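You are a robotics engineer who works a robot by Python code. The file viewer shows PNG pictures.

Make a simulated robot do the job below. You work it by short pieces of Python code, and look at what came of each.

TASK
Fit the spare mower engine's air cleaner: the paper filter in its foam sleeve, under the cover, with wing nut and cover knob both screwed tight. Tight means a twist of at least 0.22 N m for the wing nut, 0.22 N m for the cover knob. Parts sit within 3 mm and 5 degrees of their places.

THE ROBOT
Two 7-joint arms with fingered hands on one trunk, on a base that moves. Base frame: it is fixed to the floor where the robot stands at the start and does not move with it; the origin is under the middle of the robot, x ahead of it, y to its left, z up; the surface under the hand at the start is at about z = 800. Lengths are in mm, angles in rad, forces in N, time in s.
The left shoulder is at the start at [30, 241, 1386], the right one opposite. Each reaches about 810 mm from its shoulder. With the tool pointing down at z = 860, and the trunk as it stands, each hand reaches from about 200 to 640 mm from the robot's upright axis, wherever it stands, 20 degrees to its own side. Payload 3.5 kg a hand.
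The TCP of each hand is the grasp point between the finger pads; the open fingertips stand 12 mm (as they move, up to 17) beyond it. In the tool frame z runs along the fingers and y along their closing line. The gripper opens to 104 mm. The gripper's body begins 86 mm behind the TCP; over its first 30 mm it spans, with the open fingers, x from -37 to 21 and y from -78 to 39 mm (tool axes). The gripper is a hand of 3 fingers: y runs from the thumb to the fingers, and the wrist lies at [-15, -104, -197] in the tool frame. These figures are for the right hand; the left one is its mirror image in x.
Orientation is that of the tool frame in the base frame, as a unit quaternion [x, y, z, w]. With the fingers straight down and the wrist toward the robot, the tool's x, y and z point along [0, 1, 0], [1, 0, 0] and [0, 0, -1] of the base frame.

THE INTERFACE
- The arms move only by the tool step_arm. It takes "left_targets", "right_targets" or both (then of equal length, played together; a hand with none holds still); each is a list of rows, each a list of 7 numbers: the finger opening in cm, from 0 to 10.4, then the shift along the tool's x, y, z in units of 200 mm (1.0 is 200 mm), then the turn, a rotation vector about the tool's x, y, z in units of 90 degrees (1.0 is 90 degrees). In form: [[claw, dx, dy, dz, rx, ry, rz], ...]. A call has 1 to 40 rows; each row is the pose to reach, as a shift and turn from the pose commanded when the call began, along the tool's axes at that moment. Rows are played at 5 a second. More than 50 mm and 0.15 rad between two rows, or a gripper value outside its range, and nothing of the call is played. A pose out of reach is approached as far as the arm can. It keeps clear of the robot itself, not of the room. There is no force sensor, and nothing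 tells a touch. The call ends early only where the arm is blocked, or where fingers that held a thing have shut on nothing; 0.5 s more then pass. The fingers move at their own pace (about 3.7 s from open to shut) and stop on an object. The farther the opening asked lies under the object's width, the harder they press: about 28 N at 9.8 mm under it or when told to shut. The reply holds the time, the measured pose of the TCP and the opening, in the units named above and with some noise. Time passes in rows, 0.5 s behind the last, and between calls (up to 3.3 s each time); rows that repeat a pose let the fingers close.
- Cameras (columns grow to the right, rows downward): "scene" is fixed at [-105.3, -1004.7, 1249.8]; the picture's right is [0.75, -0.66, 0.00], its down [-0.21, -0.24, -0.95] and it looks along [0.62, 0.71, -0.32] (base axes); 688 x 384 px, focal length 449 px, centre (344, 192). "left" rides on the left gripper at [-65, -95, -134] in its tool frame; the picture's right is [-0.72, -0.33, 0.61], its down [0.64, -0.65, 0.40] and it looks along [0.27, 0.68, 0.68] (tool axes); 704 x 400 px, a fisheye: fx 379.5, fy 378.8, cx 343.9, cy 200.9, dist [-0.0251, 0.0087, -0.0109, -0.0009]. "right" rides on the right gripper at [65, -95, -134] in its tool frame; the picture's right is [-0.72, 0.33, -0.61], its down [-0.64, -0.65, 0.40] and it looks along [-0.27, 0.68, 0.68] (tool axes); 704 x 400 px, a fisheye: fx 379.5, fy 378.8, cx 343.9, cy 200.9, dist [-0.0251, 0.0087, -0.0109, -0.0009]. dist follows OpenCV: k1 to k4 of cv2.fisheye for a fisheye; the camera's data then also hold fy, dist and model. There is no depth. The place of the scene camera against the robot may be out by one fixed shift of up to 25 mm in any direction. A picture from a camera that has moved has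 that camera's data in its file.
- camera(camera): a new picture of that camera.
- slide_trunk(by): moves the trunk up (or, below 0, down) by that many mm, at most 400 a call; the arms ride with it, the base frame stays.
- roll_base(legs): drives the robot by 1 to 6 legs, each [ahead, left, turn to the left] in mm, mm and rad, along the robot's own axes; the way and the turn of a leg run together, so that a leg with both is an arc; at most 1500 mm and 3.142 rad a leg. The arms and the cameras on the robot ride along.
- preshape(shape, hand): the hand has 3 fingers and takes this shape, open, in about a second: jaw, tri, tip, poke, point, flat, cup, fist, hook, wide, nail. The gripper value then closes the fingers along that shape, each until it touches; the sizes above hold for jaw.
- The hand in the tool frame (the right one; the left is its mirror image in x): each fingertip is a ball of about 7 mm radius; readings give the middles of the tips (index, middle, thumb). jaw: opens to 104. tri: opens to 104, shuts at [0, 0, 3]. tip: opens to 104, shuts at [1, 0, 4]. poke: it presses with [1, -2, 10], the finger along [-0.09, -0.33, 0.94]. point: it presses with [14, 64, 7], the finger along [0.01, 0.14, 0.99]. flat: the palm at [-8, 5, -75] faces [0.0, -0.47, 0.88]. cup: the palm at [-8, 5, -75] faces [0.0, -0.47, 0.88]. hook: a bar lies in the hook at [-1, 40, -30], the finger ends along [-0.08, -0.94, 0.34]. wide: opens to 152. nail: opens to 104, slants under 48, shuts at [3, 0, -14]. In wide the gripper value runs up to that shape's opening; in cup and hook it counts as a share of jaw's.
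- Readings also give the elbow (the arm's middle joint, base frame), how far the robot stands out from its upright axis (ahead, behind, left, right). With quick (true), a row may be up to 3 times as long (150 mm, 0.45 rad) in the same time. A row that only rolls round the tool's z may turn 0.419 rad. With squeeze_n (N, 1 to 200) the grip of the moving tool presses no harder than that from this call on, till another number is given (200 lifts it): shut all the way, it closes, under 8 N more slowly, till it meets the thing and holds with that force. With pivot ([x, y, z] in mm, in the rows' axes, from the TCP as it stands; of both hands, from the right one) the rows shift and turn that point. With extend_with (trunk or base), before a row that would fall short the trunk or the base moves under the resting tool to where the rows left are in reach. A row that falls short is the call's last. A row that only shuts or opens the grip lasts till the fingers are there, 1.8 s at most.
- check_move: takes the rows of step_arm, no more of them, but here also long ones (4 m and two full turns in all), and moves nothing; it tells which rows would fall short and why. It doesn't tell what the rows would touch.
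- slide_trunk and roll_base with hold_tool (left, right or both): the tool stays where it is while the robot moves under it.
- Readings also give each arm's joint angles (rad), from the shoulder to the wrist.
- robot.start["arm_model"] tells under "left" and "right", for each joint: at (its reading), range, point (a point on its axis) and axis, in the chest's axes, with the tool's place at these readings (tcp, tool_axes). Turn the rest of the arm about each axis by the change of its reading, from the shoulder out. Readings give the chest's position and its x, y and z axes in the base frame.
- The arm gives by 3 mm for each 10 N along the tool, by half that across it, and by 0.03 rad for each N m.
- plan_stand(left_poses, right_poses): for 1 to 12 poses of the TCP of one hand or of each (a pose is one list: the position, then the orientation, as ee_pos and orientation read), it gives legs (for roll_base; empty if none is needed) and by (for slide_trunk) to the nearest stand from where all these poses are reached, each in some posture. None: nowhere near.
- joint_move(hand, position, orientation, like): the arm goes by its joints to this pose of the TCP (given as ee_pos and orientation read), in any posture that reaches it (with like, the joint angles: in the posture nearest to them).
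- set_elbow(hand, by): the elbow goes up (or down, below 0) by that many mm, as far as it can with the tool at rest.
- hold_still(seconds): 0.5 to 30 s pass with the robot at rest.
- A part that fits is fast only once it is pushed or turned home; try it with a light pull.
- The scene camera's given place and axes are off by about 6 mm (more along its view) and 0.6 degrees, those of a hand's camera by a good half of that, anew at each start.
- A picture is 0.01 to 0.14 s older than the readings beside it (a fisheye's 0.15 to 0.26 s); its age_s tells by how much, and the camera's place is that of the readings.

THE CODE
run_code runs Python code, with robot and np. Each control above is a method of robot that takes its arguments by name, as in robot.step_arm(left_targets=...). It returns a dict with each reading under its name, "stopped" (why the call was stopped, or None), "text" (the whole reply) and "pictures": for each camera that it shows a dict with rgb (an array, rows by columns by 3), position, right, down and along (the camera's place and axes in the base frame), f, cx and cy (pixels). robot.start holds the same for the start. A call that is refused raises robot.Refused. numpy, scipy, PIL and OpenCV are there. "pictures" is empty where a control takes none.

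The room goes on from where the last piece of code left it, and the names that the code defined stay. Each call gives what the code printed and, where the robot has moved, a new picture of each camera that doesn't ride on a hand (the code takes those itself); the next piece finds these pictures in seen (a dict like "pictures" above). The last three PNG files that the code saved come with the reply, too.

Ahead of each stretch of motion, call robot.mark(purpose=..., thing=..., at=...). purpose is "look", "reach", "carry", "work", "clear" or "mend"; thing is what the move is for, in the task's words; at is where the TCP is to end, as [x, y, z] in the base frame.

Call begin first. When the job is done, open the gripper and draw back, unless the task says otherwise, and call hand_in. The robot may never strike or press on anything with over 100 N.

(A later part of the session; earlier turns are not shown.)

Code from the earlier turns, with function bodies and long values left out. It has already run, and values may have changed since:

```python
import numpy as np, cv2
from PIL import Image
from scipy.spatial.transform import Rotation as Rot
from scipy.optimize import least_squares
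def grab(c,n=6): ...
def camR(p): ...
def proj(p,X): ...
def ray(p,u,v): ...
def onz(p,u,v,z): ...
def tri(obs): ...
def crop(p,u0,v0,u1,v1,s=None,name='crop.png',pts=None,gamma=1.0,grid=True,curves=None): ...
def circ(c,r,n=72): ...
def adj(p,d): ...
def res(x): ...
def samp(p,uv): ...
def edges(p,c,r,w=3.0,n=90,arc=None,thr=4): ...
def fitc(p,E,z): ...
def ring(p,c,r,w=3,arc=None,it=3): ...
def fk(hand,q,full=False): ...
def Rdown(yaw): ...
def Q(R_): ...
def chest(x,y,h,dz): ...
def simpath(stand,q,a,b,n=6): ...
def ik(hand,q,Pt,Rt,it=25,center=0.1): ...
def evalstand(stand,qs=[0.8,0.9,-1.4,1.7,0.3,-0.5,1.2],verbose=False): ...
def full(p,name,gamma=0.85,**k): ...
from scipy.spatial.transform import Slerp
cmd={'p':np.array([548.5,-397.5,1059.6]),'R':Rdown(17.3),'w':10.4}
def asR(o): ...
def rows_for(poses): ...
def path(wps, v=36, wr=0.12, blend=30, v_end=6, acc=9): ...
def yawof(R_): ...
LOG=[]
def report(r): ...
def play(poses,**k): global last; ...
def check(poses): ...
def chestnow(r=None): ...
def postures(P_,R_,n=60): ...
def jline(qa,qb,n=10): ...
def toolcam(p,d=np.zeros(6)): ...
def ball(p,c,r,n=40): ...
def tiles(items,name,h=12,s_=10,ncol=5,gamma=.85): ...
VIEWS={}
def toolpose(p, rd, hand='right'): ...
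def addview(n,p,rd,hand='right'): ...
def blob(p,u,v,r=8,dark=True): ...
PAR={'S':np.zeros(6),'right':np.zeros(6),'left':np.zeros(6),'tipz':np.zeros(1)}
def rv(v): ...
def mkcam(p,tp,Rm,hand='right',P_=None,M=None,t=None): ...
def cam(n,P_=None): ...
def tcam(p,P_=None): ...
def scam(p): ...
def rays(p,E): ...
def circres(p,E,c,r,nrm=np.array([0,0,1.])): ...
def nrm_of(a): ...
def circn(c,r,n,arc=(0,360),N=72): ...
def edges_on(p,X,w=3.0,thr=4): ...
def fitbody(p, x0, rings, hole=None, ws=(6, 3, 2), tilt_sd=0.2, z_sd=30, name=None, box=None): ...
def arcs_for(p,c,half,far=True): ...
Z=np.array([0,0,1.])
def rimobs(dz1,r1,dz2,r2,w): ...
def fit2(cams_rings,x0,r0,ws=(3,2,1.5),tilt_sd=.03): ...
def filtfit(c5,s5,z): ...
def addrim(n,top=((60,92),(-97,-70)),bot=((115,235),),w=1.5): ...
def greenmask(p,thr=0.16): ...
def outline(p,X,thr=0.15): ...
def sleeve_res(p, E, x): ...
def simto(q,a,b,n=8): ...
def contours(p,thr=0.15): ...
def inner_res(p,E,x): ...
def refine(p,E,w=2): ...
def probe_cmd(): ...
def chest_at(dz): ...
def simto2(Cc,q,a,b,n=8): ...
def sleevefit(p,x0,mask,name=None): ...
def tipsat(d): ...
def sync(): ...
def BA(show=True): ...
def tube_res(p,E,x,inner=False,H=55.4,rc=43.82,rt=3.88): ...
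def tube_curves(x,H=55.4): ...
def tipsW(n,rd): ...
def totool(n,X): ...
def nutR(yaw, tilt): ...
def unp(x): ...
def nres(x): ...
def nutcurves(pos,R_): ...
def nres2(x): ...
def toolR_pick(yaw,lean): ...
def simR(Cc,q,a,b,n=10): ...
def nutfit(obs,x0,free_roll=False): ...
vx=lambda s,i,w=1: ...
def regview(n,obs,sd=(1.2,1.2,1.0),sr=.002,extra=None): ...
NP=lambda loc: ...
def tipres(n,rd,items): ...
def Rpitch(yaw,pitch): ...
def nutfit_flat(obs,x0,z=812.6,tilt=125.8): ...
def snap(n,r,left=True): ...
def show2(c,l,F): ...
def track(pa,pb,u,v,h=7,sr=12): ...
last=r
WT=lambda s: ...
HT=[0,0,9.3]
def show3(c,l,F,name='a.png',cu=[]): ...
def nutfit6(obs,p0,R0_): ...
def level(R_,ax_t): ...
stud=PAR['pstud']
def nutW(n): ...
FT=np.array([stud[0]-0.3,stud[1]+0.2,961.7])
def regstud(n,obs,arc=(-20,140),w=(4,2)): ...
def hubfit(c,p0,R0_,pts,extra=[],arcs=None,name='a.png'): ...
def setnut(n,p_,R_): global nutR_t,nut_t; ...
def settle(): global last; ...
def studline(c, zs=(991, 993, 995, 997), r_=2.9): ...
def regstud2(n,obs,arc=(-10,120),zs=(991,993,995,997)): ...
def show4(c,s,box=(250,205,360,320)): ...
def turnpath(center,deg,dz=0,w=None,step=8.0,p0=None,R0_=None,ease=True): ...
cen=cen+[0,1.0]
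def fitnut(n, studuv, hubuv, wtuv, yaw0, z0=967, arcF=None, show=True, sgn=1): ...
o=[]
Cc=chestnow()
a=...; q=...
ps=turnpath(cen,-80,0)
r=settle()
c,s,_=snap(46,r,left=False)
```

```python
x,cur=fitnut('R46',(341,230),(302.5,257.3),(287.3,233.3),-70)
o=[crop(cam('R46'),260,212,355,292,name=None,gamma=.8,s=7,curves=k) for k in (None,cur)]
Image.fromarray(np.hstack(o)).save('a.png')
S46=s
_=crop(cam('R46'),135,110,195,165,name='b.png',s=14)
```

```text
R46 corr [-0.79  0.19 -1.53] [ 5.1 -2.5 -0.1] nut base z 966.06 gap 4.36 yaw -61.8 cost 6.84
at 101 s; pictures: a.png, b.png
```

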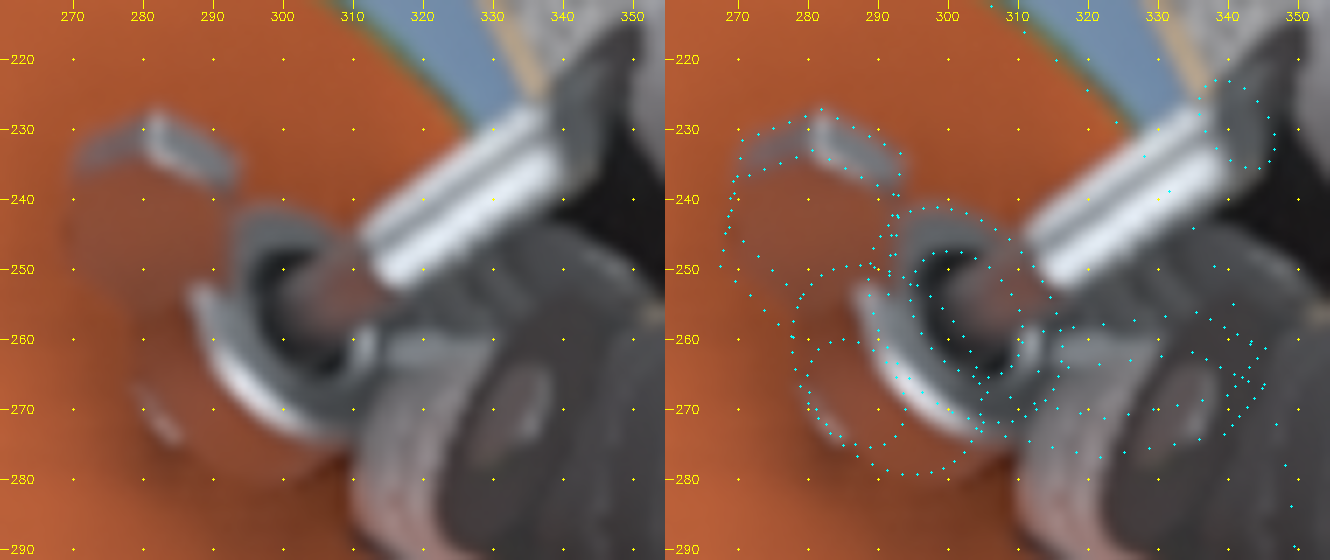

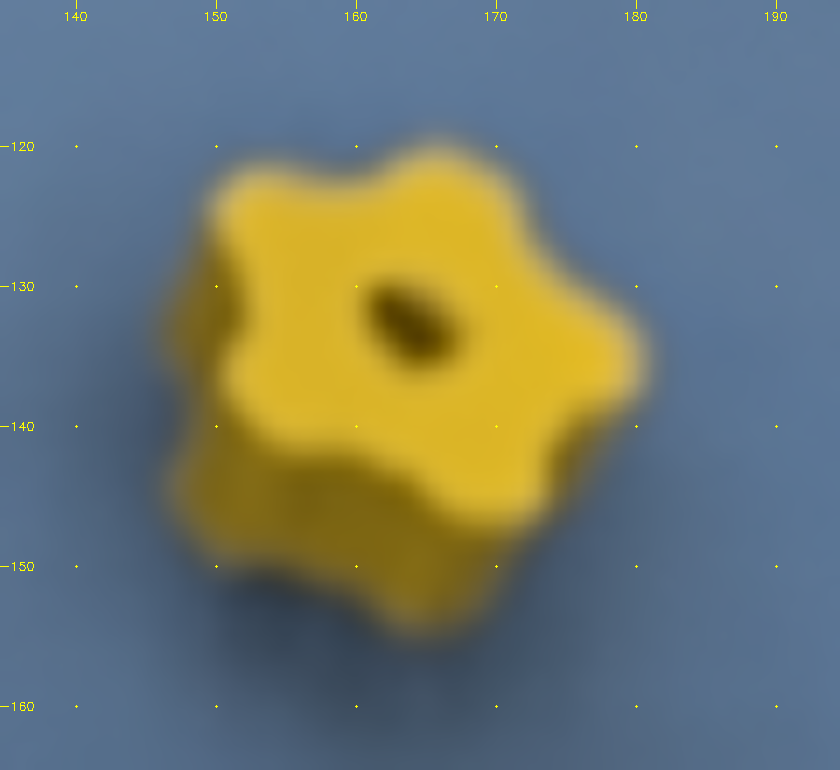

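```python
cen=np.array([521.2,-534.6]);Rc=Rdown(-50);tipo=np.array([6,56.5,3.]);rc=17.3
def fing(az,z,r=None): 
    r=r or rc
    return np.array([cen[0]+r*np.cos(np.radians(az)),cen[1]+r*np.sin(np.radians(az)),z])-Rc@tipo
p0=cmd['p'].copy();R0_=cmd['R'].copy()
ps=[(p0,R0_,2.4)]+path([(p0+[0,0,50],R0_,10.0),(fing(205,1018),Rc,10.0)],v=30,wr=.13,blend=14)
print(len(ps));check(ps)
chk=robot.check_move(right_targets=rows_for(ps))['text']
if chk.startswith('every row'):
    robot.mark(purpose="reach",thing="wing nut",at=[float(v) for v in fing(205,973)])
    r=play(ps,squeeze_n=200)
    r=settle()
    c,s,_=snap(47,r,left=False)
    full(c,'b.png');_=crop(s,370,100,490,230,name='a.png',s=8,gamma=.8)
```

```text
21
every row is in reach
right fingertips at the last pose, as now bent (base frame): [[472.0, -505.0, 1016.0], [457.0, -507.0, 1080.0], [462.0, -497.0, 1017.0]]
t 107.0 stopped None cmd [ 464.6 -502.5 1021. ] -50.0 pos-cmd [ 0.7 -0.9  0.2] fk-cmd [-0.6 -1.8  0.1]
  rot err mrad [-1.2 -2.6  2.3] fk [-2.6 -1.6  3.4] width 93.0 [[0.6, 57.2, 3.2], [-9.0, -3.3, -46.7], [0.0, -56.9, 1.5]]
  q [0.737, 2.274, -0.541, 2.283, 1.419, -1.25, 1.646] elbow [144.9, -557.6, 1283.6] chest [50.2, -82.6, 1119.2]
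  NOTE ["right joints allow a turn about the tool's z of: [2.269, -2.793]"]
t 107.8 stopped None cmd [ 464.6 -502.5 1021. ] -50.0 pos-cmd [ 0.7 -1.2  0.1] fk-cmd [-0.7 -1.9 -0.5]
  rot err mrad [-3.8 -1.4 -0.2] fk [-2.6 -0.4  0.4] width 93.0 [[0.6, 57.2, 3.2], [-9.0, -3.3, -46.7], [0.0, -56.9, 1.5]]
  q [0.735, 2.274, -0.541, 2.283, 1.419, -1.251, 1.649] elbow [144.9, -557.6, 1283.6] chest [50.3, -82.6, 1119.2]
at 116 s; pictures: scene, b.png, a.png
```

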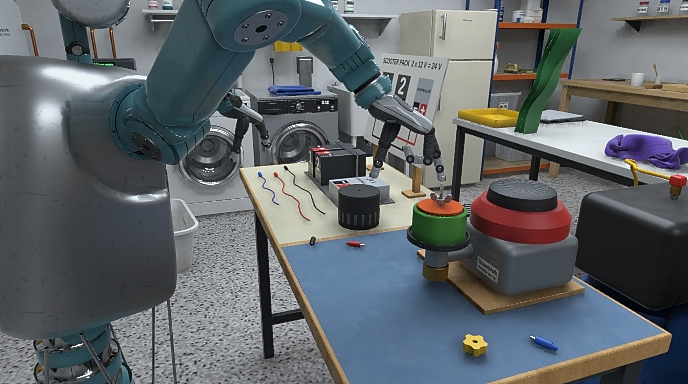

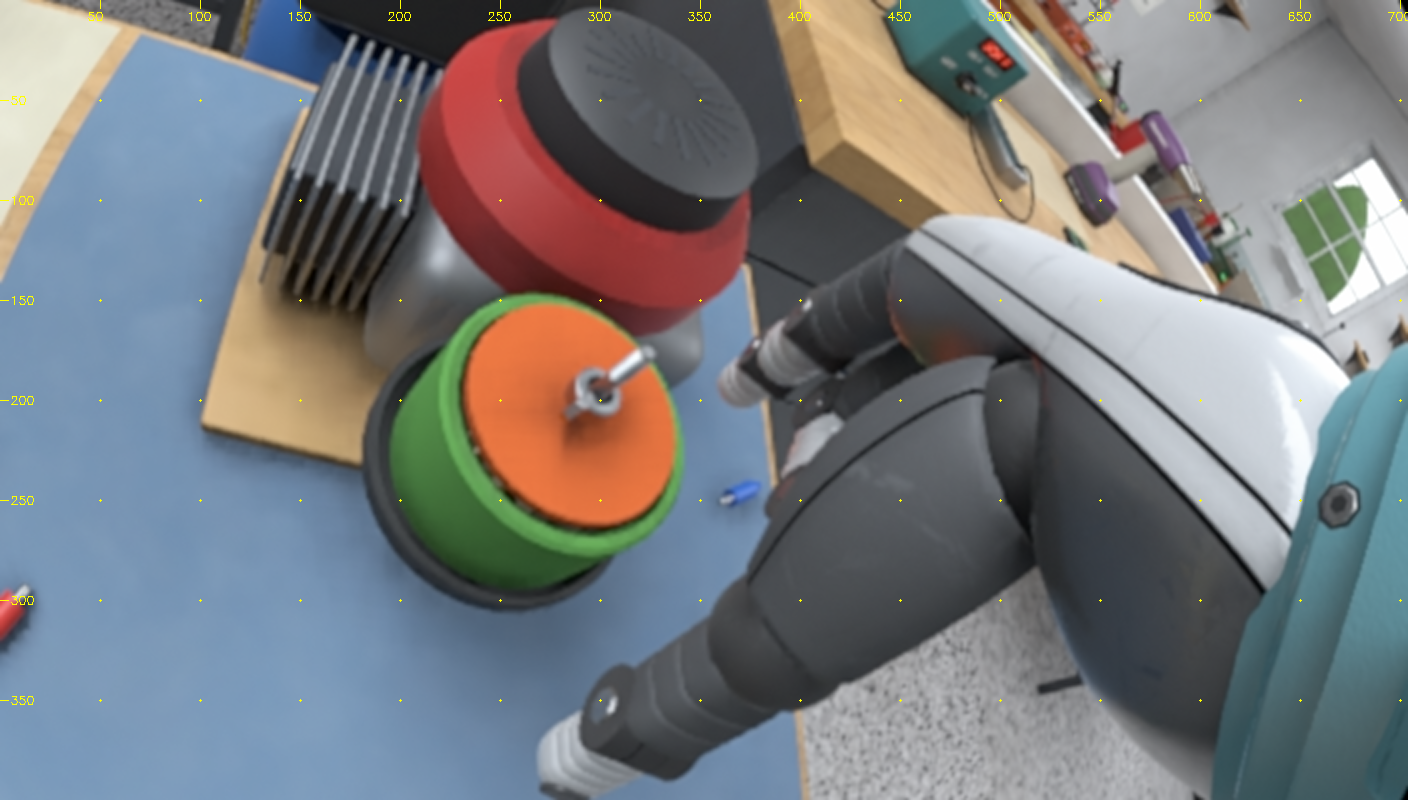

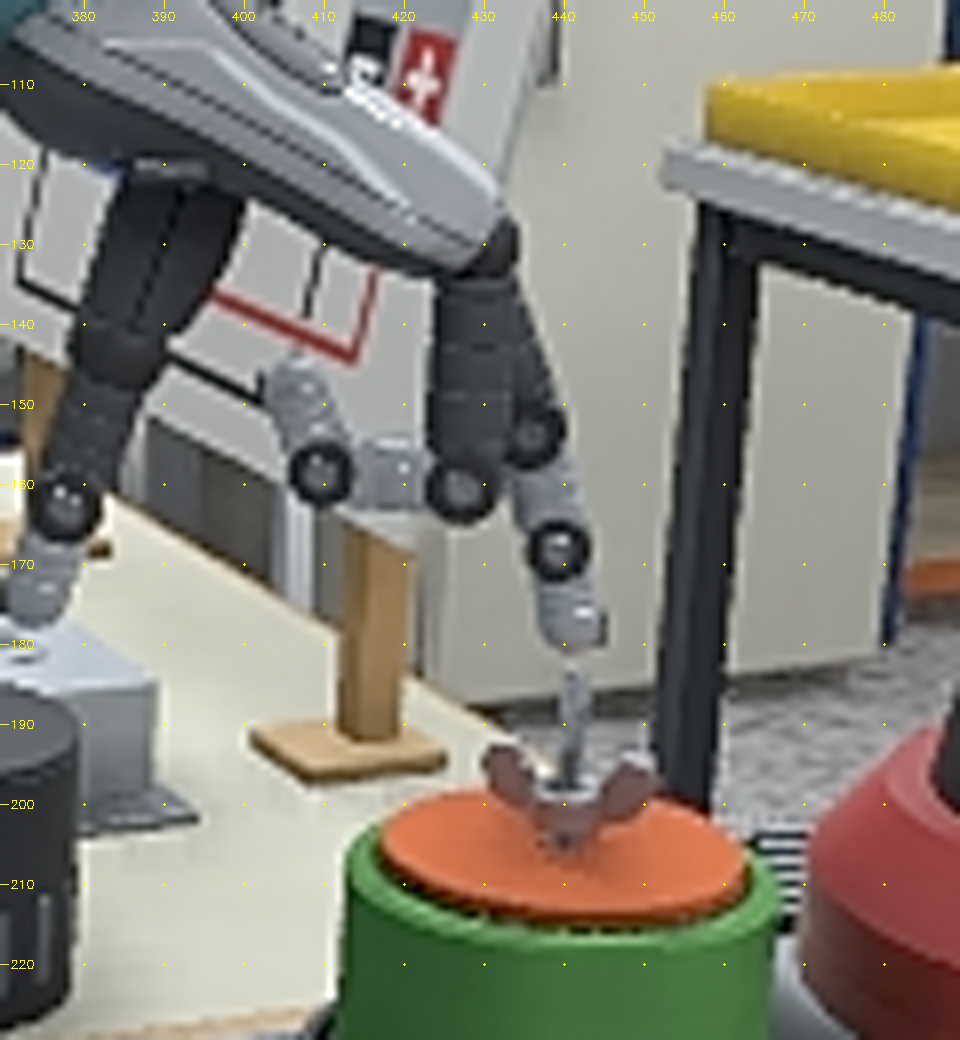

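```python
c2=grab('right',4);s2=grab('scene',4)
print('diff',np.abs(c2['rgb'].astype(float)-c['rgb'])[170:220,270:340].max())
n='R47'
regview(n,[(stud,(323.3,176.2))],sd=(2,2,1.5),sr=.004)
for w_ in (3,2):
    cc=cam(n);E=edges_on(cc,circn(FT,39.8,Z,(0,360),80),w_)
    regview(n,[(stud,(323.3,176.2))],sd=(2,2,1.5),sr=.004,extra=lambda c_,e:circres(c_,E,FT,39.8)*np.sqrt(8/len(E))/.5)
cc=cam(n);V=VIEWS[n];e=PAR['v'+n];Pw=V['tp']+e[:3];Rw=rv(e[3:])@V['R']
tipo=np.array(last['right_fingertips'][0]);print('tip actual-cmd',(Pw+Rw@tipo-cmd['p']-cmd['R']@tipo).round(2))
fdir=np.array([-.14,.27,.95]);L=np.array([Pw+Rw@(tipo-fdir*t) for t in np.arange(0,86,5)])
a=crop(cc,270,130,470,230,name=None,s=6,gamma=.7,curves=[proj(cc,L),proj(cc,circ(stud,2.9,12))]+[proj(cc,k) for k in nutcurves(np.r_[stud[:2],966],nutR(-62,0))])
Image.fromarray(a).save('a.png')
_=crop(s,415,125,465,215,name='b.png',s=11,gamma=.8,curves=[proj(s,L),proj(s,circ(stud,2.9,12))]+[proj(s,k) for k in nutcurves(np.r_[stud[:2],966],nutR(-62,0))])
```

```text
diff 5.125
R47 corr [ 0.07  0.45 -0.22] [0.1 0.1 0.1] res [0. 0.]
R47 corr [ 0.63 -0.43 -2.01] [ 4.8  0.5 -0. ] res [1.2 0.6]
R47 corr [ 0.65 -0.51 -2.05] [ 6.8  1.  -0. ] res [1.2 0.7]
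tip actual-cmd [ 0.84 -2.46 -1.68]
at 121 s; pictures: a.png, b.png
```

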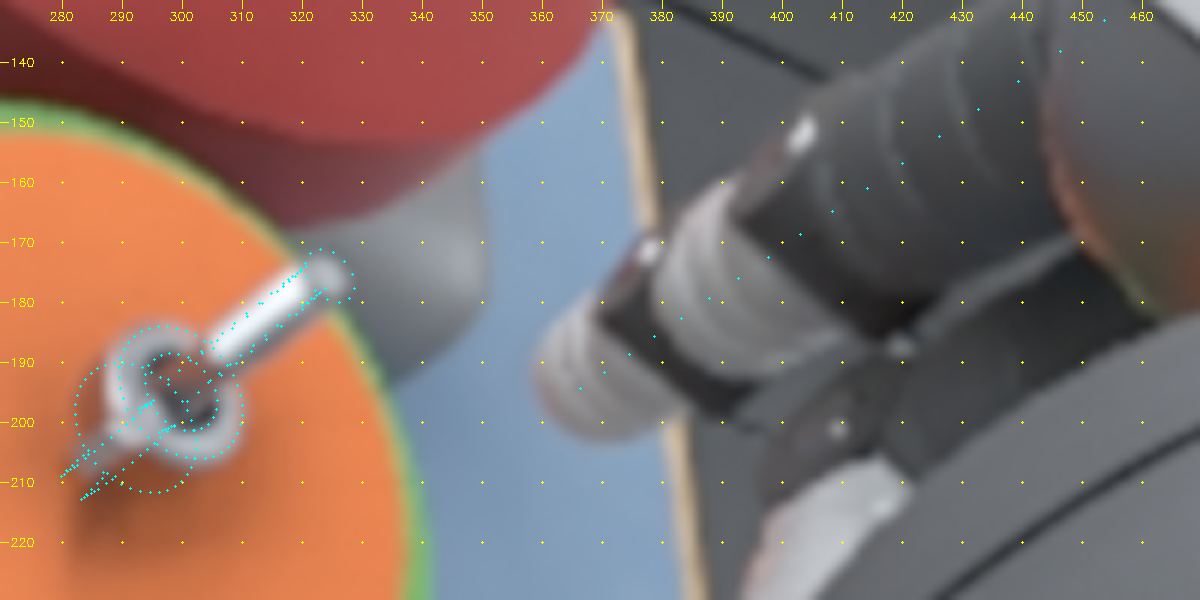

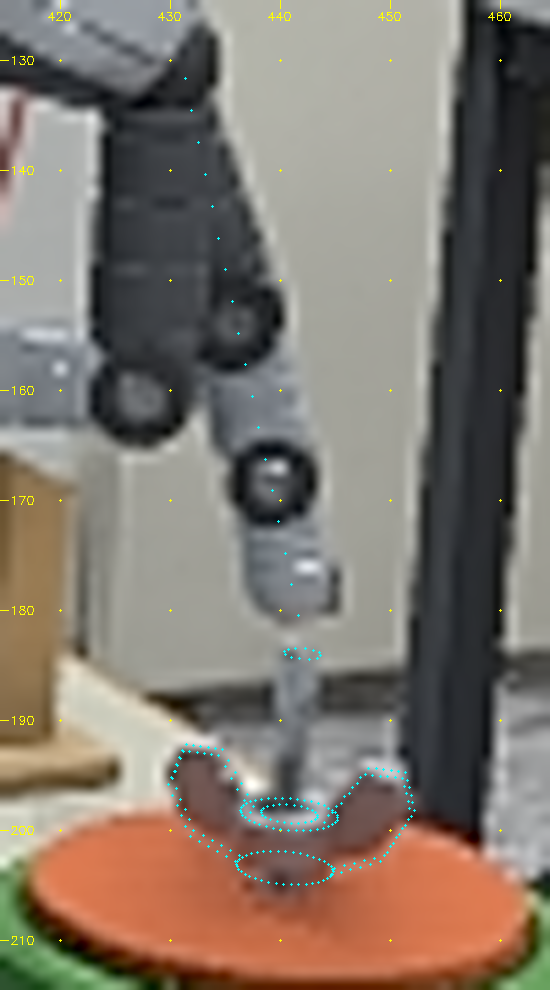

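```python
fdir=np.array([-.10,.26,.96]);fdir/=np.linalg.norm(fdir)
Rc=level(Rdown(-50),-fdir);cen=np.array([521.2,-534.1]);rc=17.8;zf=971
def tip_path(t1,R1,n):
    t0=cmd['p']+cmd['R']@tipo;sl=Slerp([0,1],Rot.from_matrix(np.array([cmd['R'],R1])));out=[]
    for s_ in np.linspace(0,1,n+1)[1:]:
        e_=s_*s_*(3-2*s_);R_=sl(min(1,s_*1.4)).as_matrix();out.append((t0+(t1-t0)*e_-R_@tipo,R_,cmd['w']))
    return out
def circle(a0,a1,z0,z1,step=18):
    n=int(np.ceil(abs(a1-a0)/step));return [(fing(a0+(a1-a0)*s_,z0+(z1-z0)*s_),Rc,cmd['w']) for s_ in np.linspace(0,1,n+1)[1:]]
ps=tip_path(fing(205,zf)+Rc@tipo,Rc,6)+circle(205,-160,zf,zf-.5)
faz=-160
chk=robot.check_move(right_targets=rows_for(ps))['text'];print(len(ps),chk)
if chk.startswith('every row'):
    robot.mark(purpose="work",thing="wing nut",at=[float(v) for v in ps[-1][0]])
    r=play(ps)
    r=settle()
    c,s,_=snap(48,r,left=False)
    _=crop(c,280,110,470,270,name='b.png',s=6,gamma=.8);_=crop(s,415,165,465,215,name='a.png',s=14,gamma=.8)
```

```text
27 every row is in reach
right fingertips at the last pose, as now bent (base frame): [[504.0, -541.0, 971.0], [464.0, -516.0, 1034.0], [432.0, -458.0, 1002.0]]
t 129.4 stopped None cmd [ 468.2 -499.6  988.4] -49.2 pos-cmd [ 0.3 -1.9  0. ] fk-cmd [-0.7 -2.7  0.1]
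  rot err mrad [-1.2 -0.9 -3.6] fk [-0.6 -0.2 -3.5] width 90.5 [[0.3, 42.5, 6.5], [-9.0, -3.3, -46.7], [0.0, -56.9, 1.5]]
  q [0.801, 2.19, -0.688, 2.117, 1.635, -1.147, 1.447] elbow [148.3, -571.2, 1259.9] chest [49.9, -82.7, 1119.6]
  NOTE ["right joints allow a turn about the tool's z of: [2.443, -2.793]"]
t 130.3 stopped None cmd [ 468.2 -499.6  988.4] -49.2 pos-cmd [-1.4 -1.3  0.8] fk-cmd [-1.7 -1.9  0.4]
  rot err mrad [-1.9  1.3 -5.2] fk [ 1.1  1.5 -4.4] width 92.5 [[0.2, 43.8, 5.1], [-9.0, -3.3, -46.7], [0.0, -56.9, 1.5]]
  q [0.801, 2.19, -0.688, 2.119, 1.637, -1.148, 1.449] elbow [148.3, -571.2, 1259.9] chest [49.5, -82.8, 1120.0]
at 138 s; pictures: scene, b.png, a.png
```

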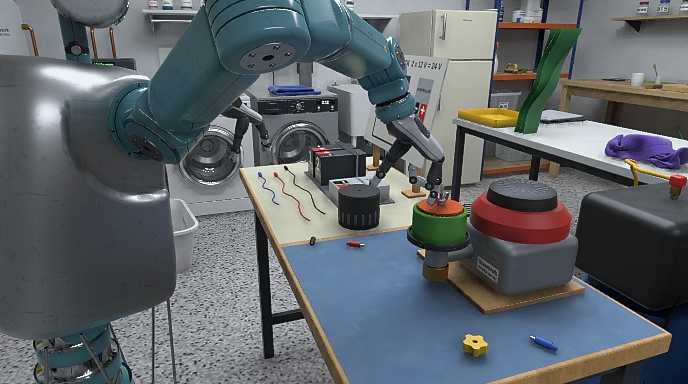

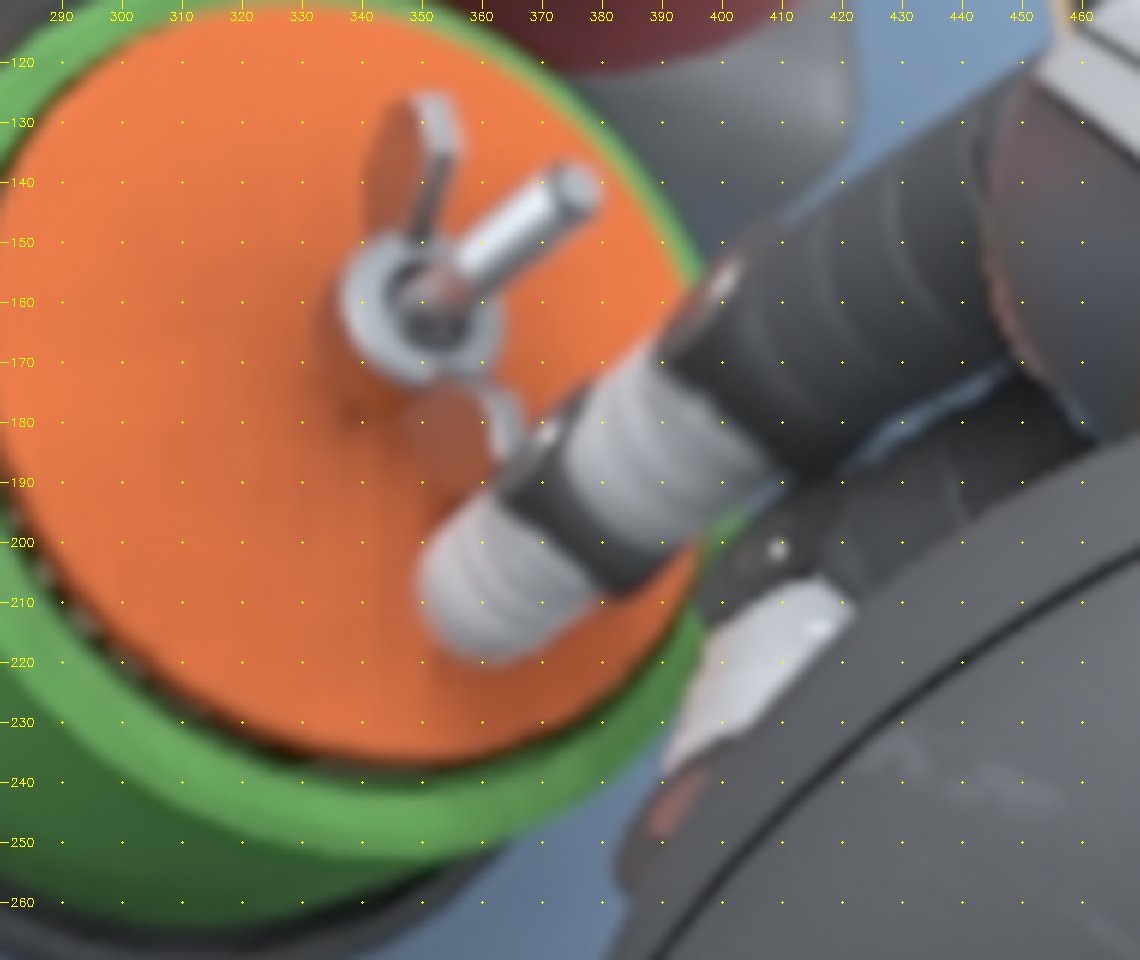

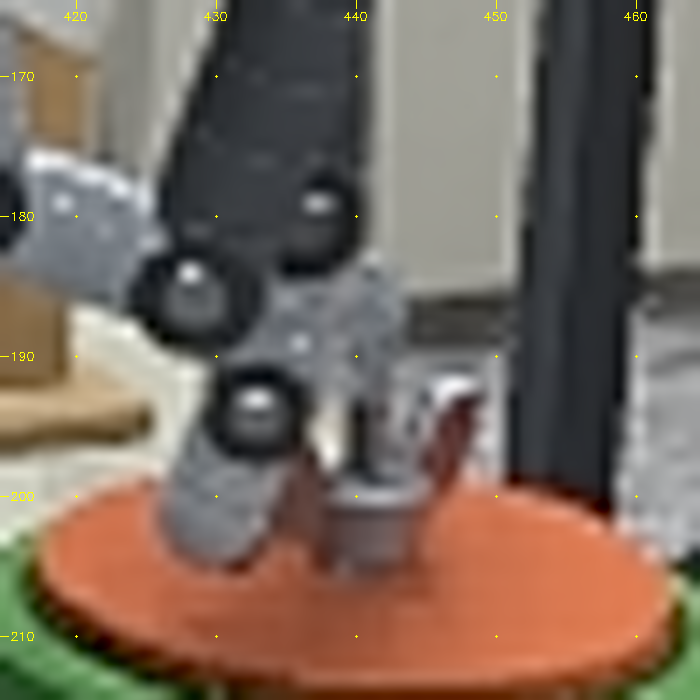

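```python
x,cur=fitnut('R48',(375.3,141.5),(350.3,161),[(1,(353.3,130.5)),(-1,(363.8,180.5))],5,z0=965,arcF=(-165,60))
o=[crop(cam('R48'),310,110,405,205,name=None,gamma=.8,s=7,curves=k) for k in (None,cur)]
Image.fromarray(np.hstack(o)).save('a.png')
o=[crop(s,425,178,457,212,name=None,s=20,gamma=.8,curves=k) for k in (None,[proj(s,k) for k in nutcurves(np.r_[stud[:2],x[6]],nutR(x[7],0))+[circ(FT,39.8),circ(FT,4,16)]])]
Image.fromarray(np.hstack(o)).save('b.png')
```

```text
R48 corr [-0.4   0.28 -0.7 ] [ 4.   3.2 -0. ] nut base z 965.18 gap 3.48 yaw -7.2 cost 5.53
at 138 s; pictures: a.png, b.png
```

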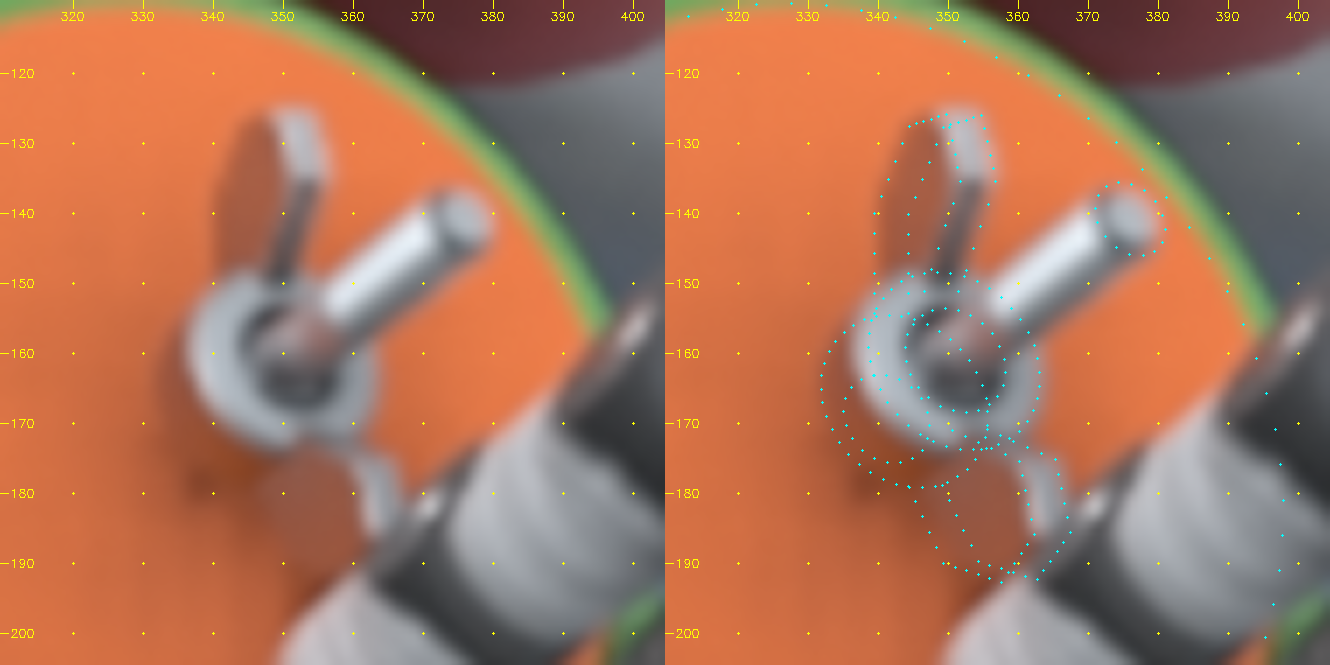

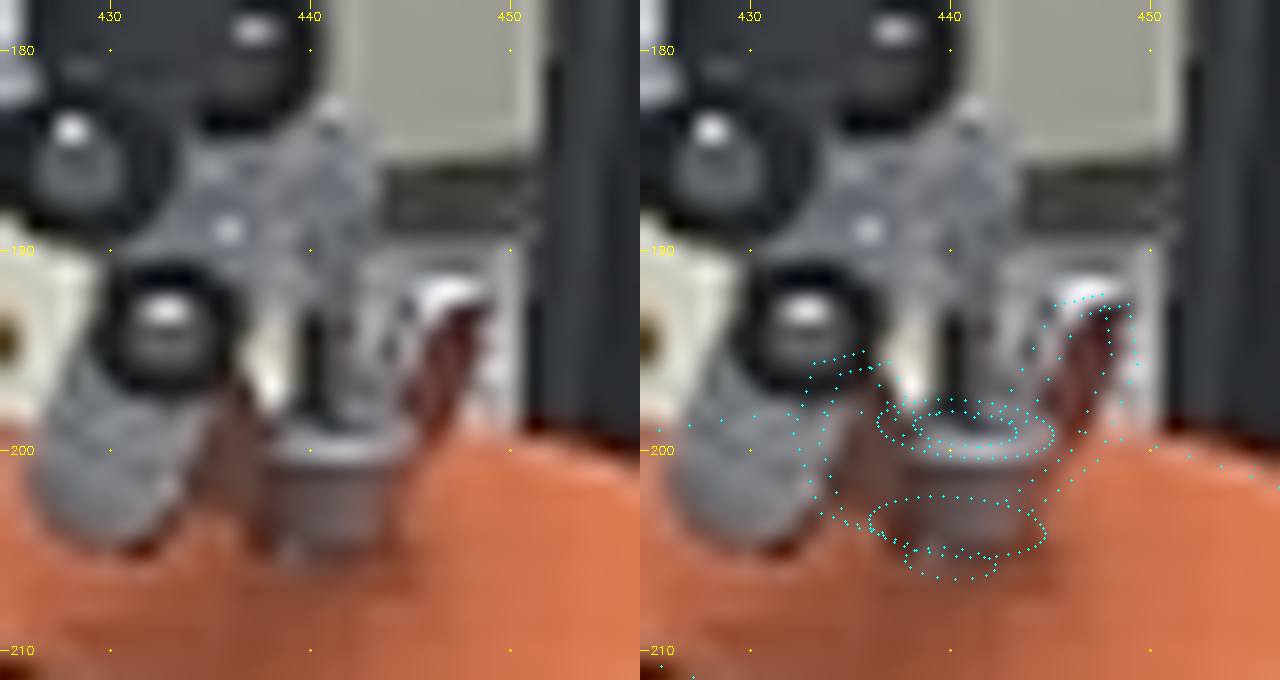

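```python
rr=robot.camera(camera='right');print(rr['text'][:1500])
print(robot.check_move(right_targets=[[10,0,0,0,0,0,0]])['text'])
t=tipsW('R48',last)[0]-stud;print(t,np.hypot(*t[:2]),np.degrees(np.arctan2(t[1],t[0])))
c2=grab('right',2);print('diff',np.abs(c2['rgb'].astype(float)-c['rgb'])[110:230,320:420].max())
for cm,r_ in LOG[-12:]: print(r_['time_s'],cm['w'],r_['right_width'],r_['right_fingertips'])
```

```text
taken
every row is in reach
right fingertips at the last pose, as now bent (base frame): [[497.0, -533.0, 972.0], [464.0, -516.0, 1034.0], [432.0, -458.0, 1002.0]]
[-28.60272966   4.51225172 -30.65328165] 28.956459718899612 171.03513021397342
diff 75.125
79.6 0.0 0.2 [[1.7, 8.2, 5.0], [-7.6, -3.9, -47.0], [0.3, -8.1, 3.1]]
80.7 0.0 0.2 [[2.6, 6.9, 5.0], [-8.4, -3.2, -55.9], [-0.9, -5.8, 2.9]]
83.4 0.0 0.2 [[2.6, 6.9, 5.0], [-8.4, -2.4, -59.2], [-0.2, -6.5, 2.6]]
86.0 0.0 0.2 [[2.6, 6.9, 5.0], [-8.4, -2.4, -59.2], [1.7, -7.2, 3.3]]
87.1 0.0 0.2 [[2.6, 6.9, 5.0], [-8.4, -2.4, -59.2], [1.7, -7.2, 3.3]]
89.6 0.0 0.2 [[1.3, 5.0, 4.8], [-8.4, -2.4, -59.2], [0.8, -5.8, 2.9]]
91.3 0.0 0.2 [[1.3, 5.0, 4.8], [-8.4, -2.4, -59.2], [0.8, -5.8, 2.9]]
94.2 0.0 0.2 [[1.6, 6.0, 5.0], [-8.4, -2.4, -59.2], [2.9, -6.1, 3.2]]
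97.7 0.0 0.2 [[1.8, 6.4, 4.5], [-8.4, -2.4, -59.2], [2.9, -6.1, 3.2]]
100.9 0.0 0.2 [[4.3, 5.9, 4.5], [-8.4, -2.4, -59.2], [2.9, -6.1, 3.2]]
107.0 10.0 93.0 [[0.6, 57.2, 3.2], [-9.0, -3.3, -46.7], [0.0, -56.9, 1.5]]
129.4 10.0 90.5 [[0.3, 42.5, 6.5], [-9.0, -3.3, -46.7], [0.0, -56.9, 1.5]]
at 142 s; pictures: scene
```

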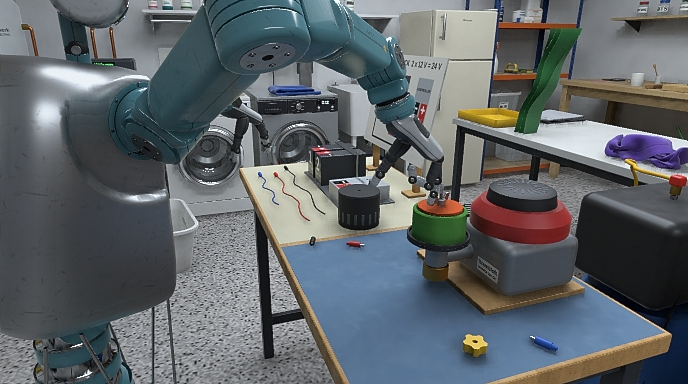

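```python
c2=grab('right',3);s2=grab('scene',4)
o=[crop(k,310,110,420,230,name=None,gamma=.8,s=6) for k in (c,c2)]
Image.fromarray(np.hstack(o)).save('a.png')
o=[crop(k,422,178,457,212,name=None,s=18,gamma=.8) for k in (s,s2)]
Image.fromarray(np.hstack(o)).save('b.png')
print(robot.check_move(right_targets=[[10,0,0,0,0,0,0]])['text'])
```

```text
every row is in reach
right fingertips at the last pose, as now bent (base frame): [[496.0, -531.0, 972.0], [464.0, -516.0, 1034.0], [432.0, -458.0, 1002.0]]
at 148 s; pictures: scene, a.png, b.png
```

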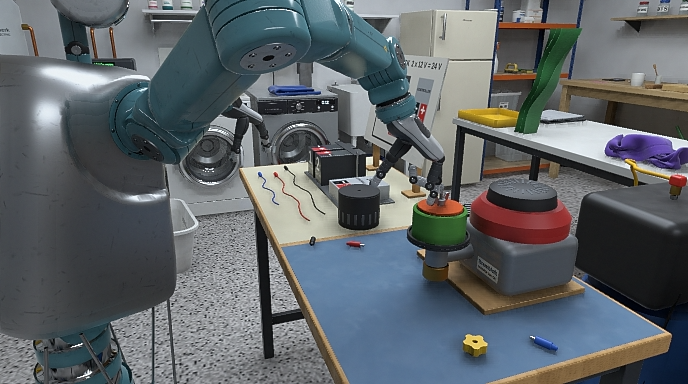

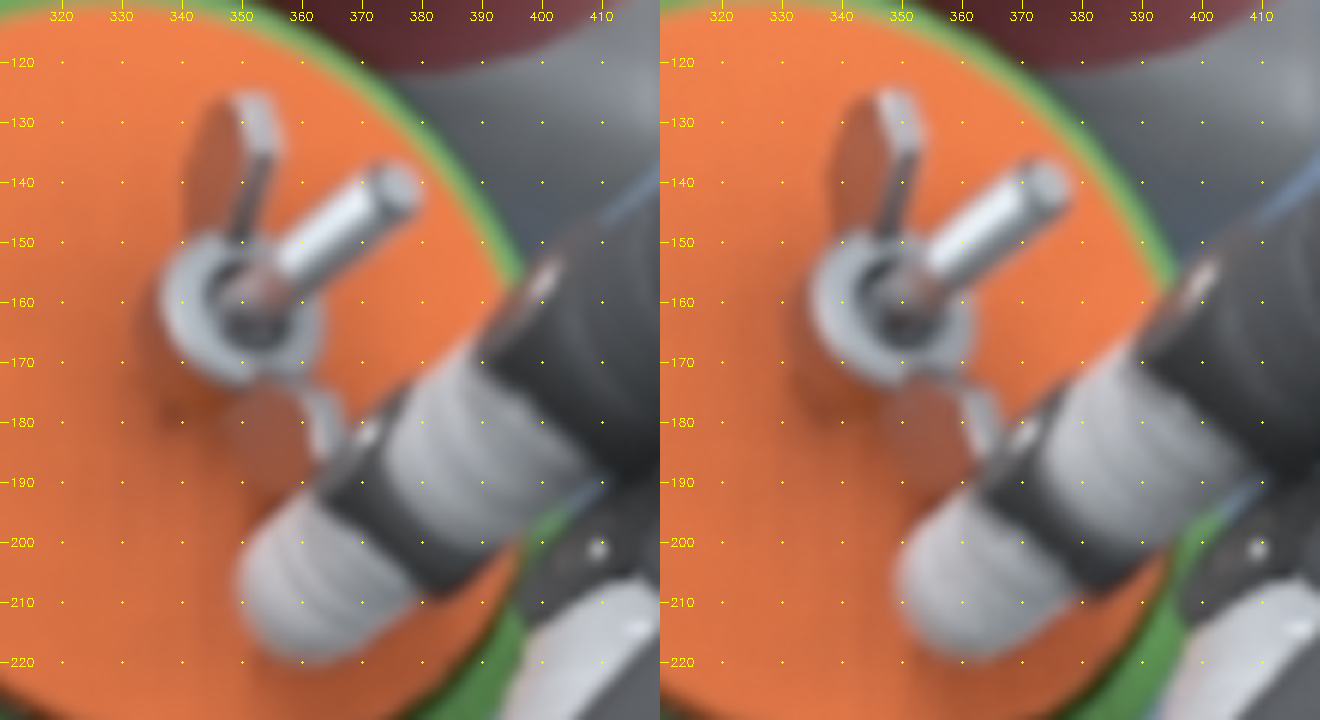

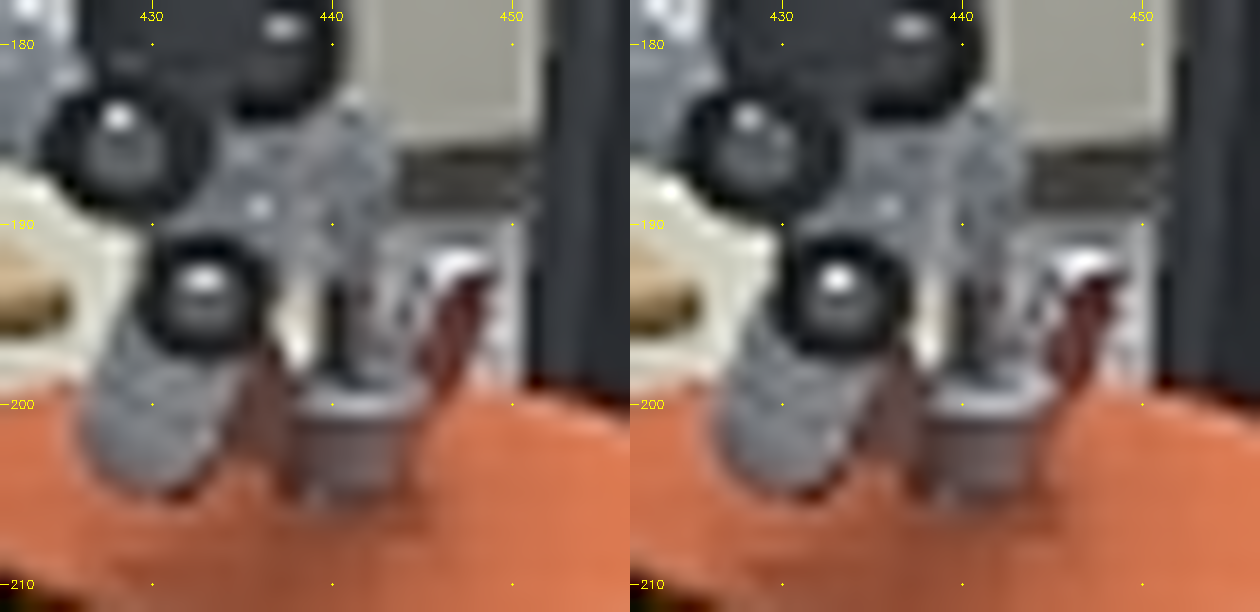

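```python
def wingpose(az,z,cen_,rad=16.5):
    return np.array([cen_[0]+rad*np.cos(np.radians(az)),cen_[1]+rad*np.sin(np.radians(az)),z]),Rdown(az+90)
cen=np.array([521.0,-534.6])
p1=fing(176,972,31);p2=p1+[0,0,52]
ph,Rh=wingpose(-6,1020,cen);pg,_=wingpose(-6,977.3,cen)
ps=path([(p1,Rc,10.0),(p2,Rc,10.0),(ph+[0,0,6],Rh,2.6),(ph-[0,0,8],Rh,2.6)],v=30,wr=.13,blend=10)
print(len(ps));check(ps)
print(robot.check_move(right_targets=rows_for(ps[::2]+[(pg,Rh,2.6)]+turnpath(cen,-245,-1.5,p0=pg,R0_=Rh,step=10,ease=False)))['text'])
```

```text
23
every row is in reach
right fingertips at the last pose, as now bent (base frame): [[541.0, -492.0, 1007.0], [546.0, -541.0, 1059.0], [532.0, -594.0, 1010.0]]
every row is in reach
right fingertips at the last pose, as now bent (base frame): [[472.0, -536.0, 971.0], [516.0, -510.0, 1023.0], [570.0, -501.0, 974.0]]
at 151 s; pictures: scene
```

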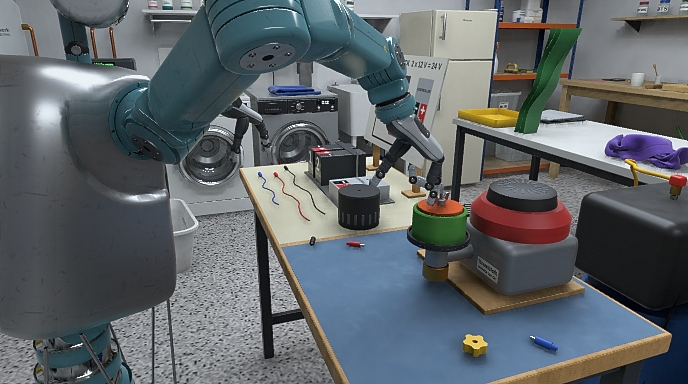

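```python
robot.mark(purpose="mend",thing="wing nut",at=[float(v) for v in pg])
r=play(ps)
r=settle()
c,s,_=snap(49,r,left=False)
_=crop(c,220,180,400,330,name='b.png',s=6,gamma=.8,curves=[proj(c,k) for k in [circ(FT,39.8),circ(stud,2.9,12)]+nutcurves(np.r_[stud[:2],965.2],nutR(-6,0))]);_=crop(s,415,165,465,215,name='a.png',s=14,gamma=.8)
```

```text
t 156.2 stopped None cmd [ 537.4 -536.3 1012. ] 84.0 pos-cmd [ 0.6 -1.7  0.7] fk-cmd [-1.4 -2.6 -0. ]
  rot err mrad [ 2.  -0.1  0.7] fk [2.  1.3 3.5] width 22.8 [[-0.2, 19.7, 3.8], [-9.0, -3.3, -46.7], [0.0, -20.8, 3.3]]
  q [1.354, 1.426, -0.649, 1.037, 1.943, -1.929, -1.386] elbow [291.5, -570.5, 1112.6] chest [49.9, -83.4, 1119.6]
  NOTE ["right joints allow a turn about the tool's z of: [4.712, -0.175]"]
t 156.7 stopped None cmd [ 537.4 -536.3 1012. ] 84.0 pos-cmd [ 0.7 -1.4  1. ] fk-cmd [-0.8 -2.4  0.6]
  rot err mrad [ 2.  -0.1 -1.3] fk [ 2.8 -1.   0.7] width 22.8 [[-0.2, 19.7, 3.8], [-9.0, -3.3, -46.7], [0.0, -20.8, 3.3]]
  q [1.356, 1.426, -0.649, 1.037, 1.943, -1.927, -1.384] elbow [291.5, -570.5, 1112.6] chest [49.9, -83.3, 1119.5]
at 157 s; pictures: scene, b.png, a.png
```

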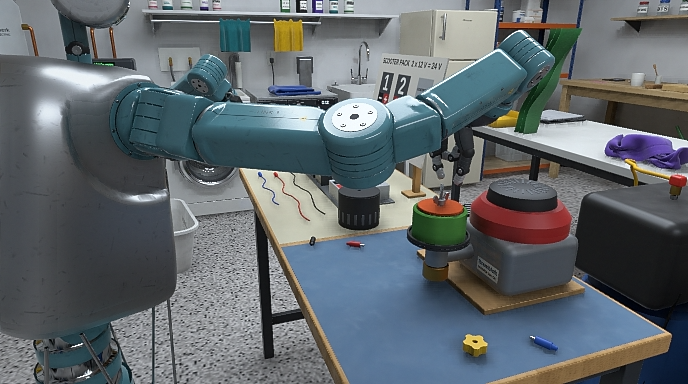

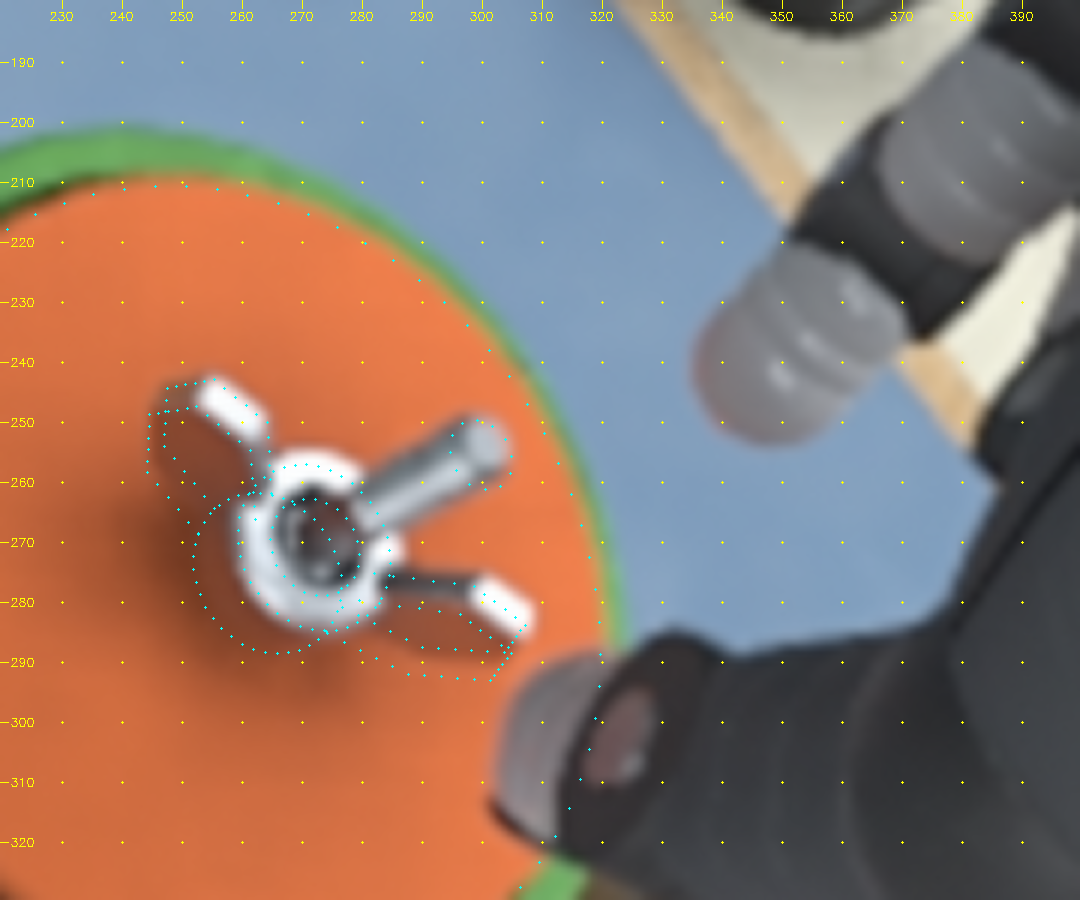

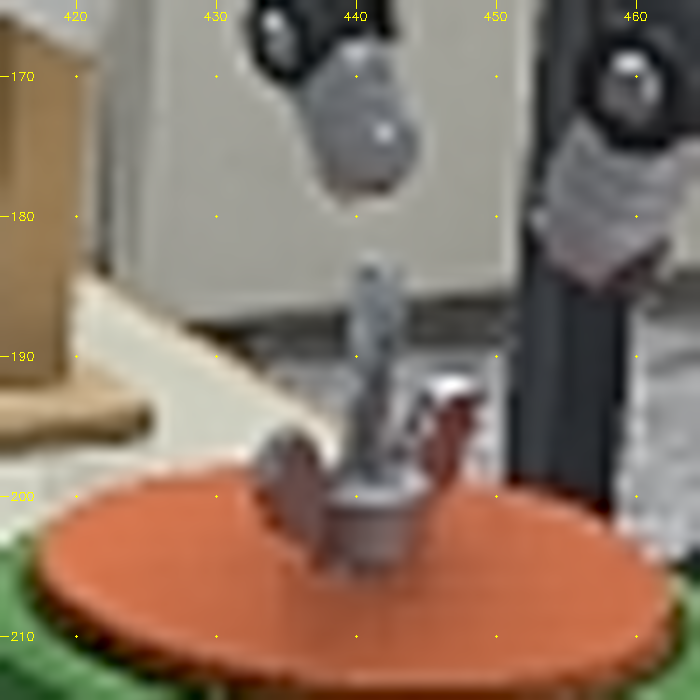

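```python
x,cur=fitnut('R49',(300.3,254.3),(273.2,269.8),[(1,(303.5,280.7)),(-1,(258.3,247.5))],-5,z0=965,arcF=(-175,20))
V=VIEWS['R49'];off=V['tp']+PAR['vR49'][:3]-cmd['p'];print('actual-cmd',off.round(2),'stud in tool',totool('R49',stud).round(1))
cen=stud[:2]-off[:2];az=x[7];print(cen)
pg,Rh=wingpose(az,977.0,cen,15.8)
ps=path([(pg,Rh,2.6)],v=14,v_end=4,acc=4)
ps+=[(pg,Rh,0.0)]*2
robot.mark(purpose="reach",thing="wing nut",at=[float(v) for v in pg])
r=play(ps,squeeze_n=25)
r=settle()
c,s,_=snap(50,r,left=False);show4(c,s)
```

```text
R49 corr [ 1.09  1.25 -3.04] [-2.5  3.  -0.1] nut base z 966.1 gap 4.4 yaw -3.8 cost 7.78
actual-cmd [ 1.4  -0.3  -2.49] stud in tool [16.8 -0.6  6.9]
[ 520.59333807 -535.14513013]
t 160.0 stopped None cmd [ 536.4 -536.2  977. ] 86.2 pos-cmd [ 0.8 -1.1 -1.7] fk-cmd [-0.5 -2.  -0.7]
  rot err mrad [ 2.  -0.1 -1.1] fk [ 1.7  0.2 -0.5] width 0.8 [[1.3, 6.7, 3.9], [-8.7, -3.2, -54.7], [0.2, -5.0, 1.9]]
  q [1.225, 1.461, -0.684, 1.065, 2.023, -1.829, -1.475] elbow [283.3, -575.3, 1106.2] chest [50.1, -83.3, 1119.5]
  NOTE ["right joints allow a turn about the tool's z of: [4.887, -0.175]"]
t 160.5 stopped None cmd [ 536.4 -536.2  977. ] 86.2 pos-cmd [ 0.8 -1.1 -1.7] fk-cmd [-0.5 -2.  -0.7]
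  rot err mrad [ 2.  -0.1 -1.1] fk [ 1.7  0.2 -0.5] width 0.8 [[1.3, 6.7, 3.9], [-9.5, -3.2, -57.9], [0.2, -5.0, 1.9]]
  q [1.225, 1.461, -0.684, 1.065, 2.023, -1.829, -1.475] elbow [283.3, -575.3, 1106.2] chest [50.1, -83.3, 1119.5]
at 161 s; pictures: scene, a.png
```

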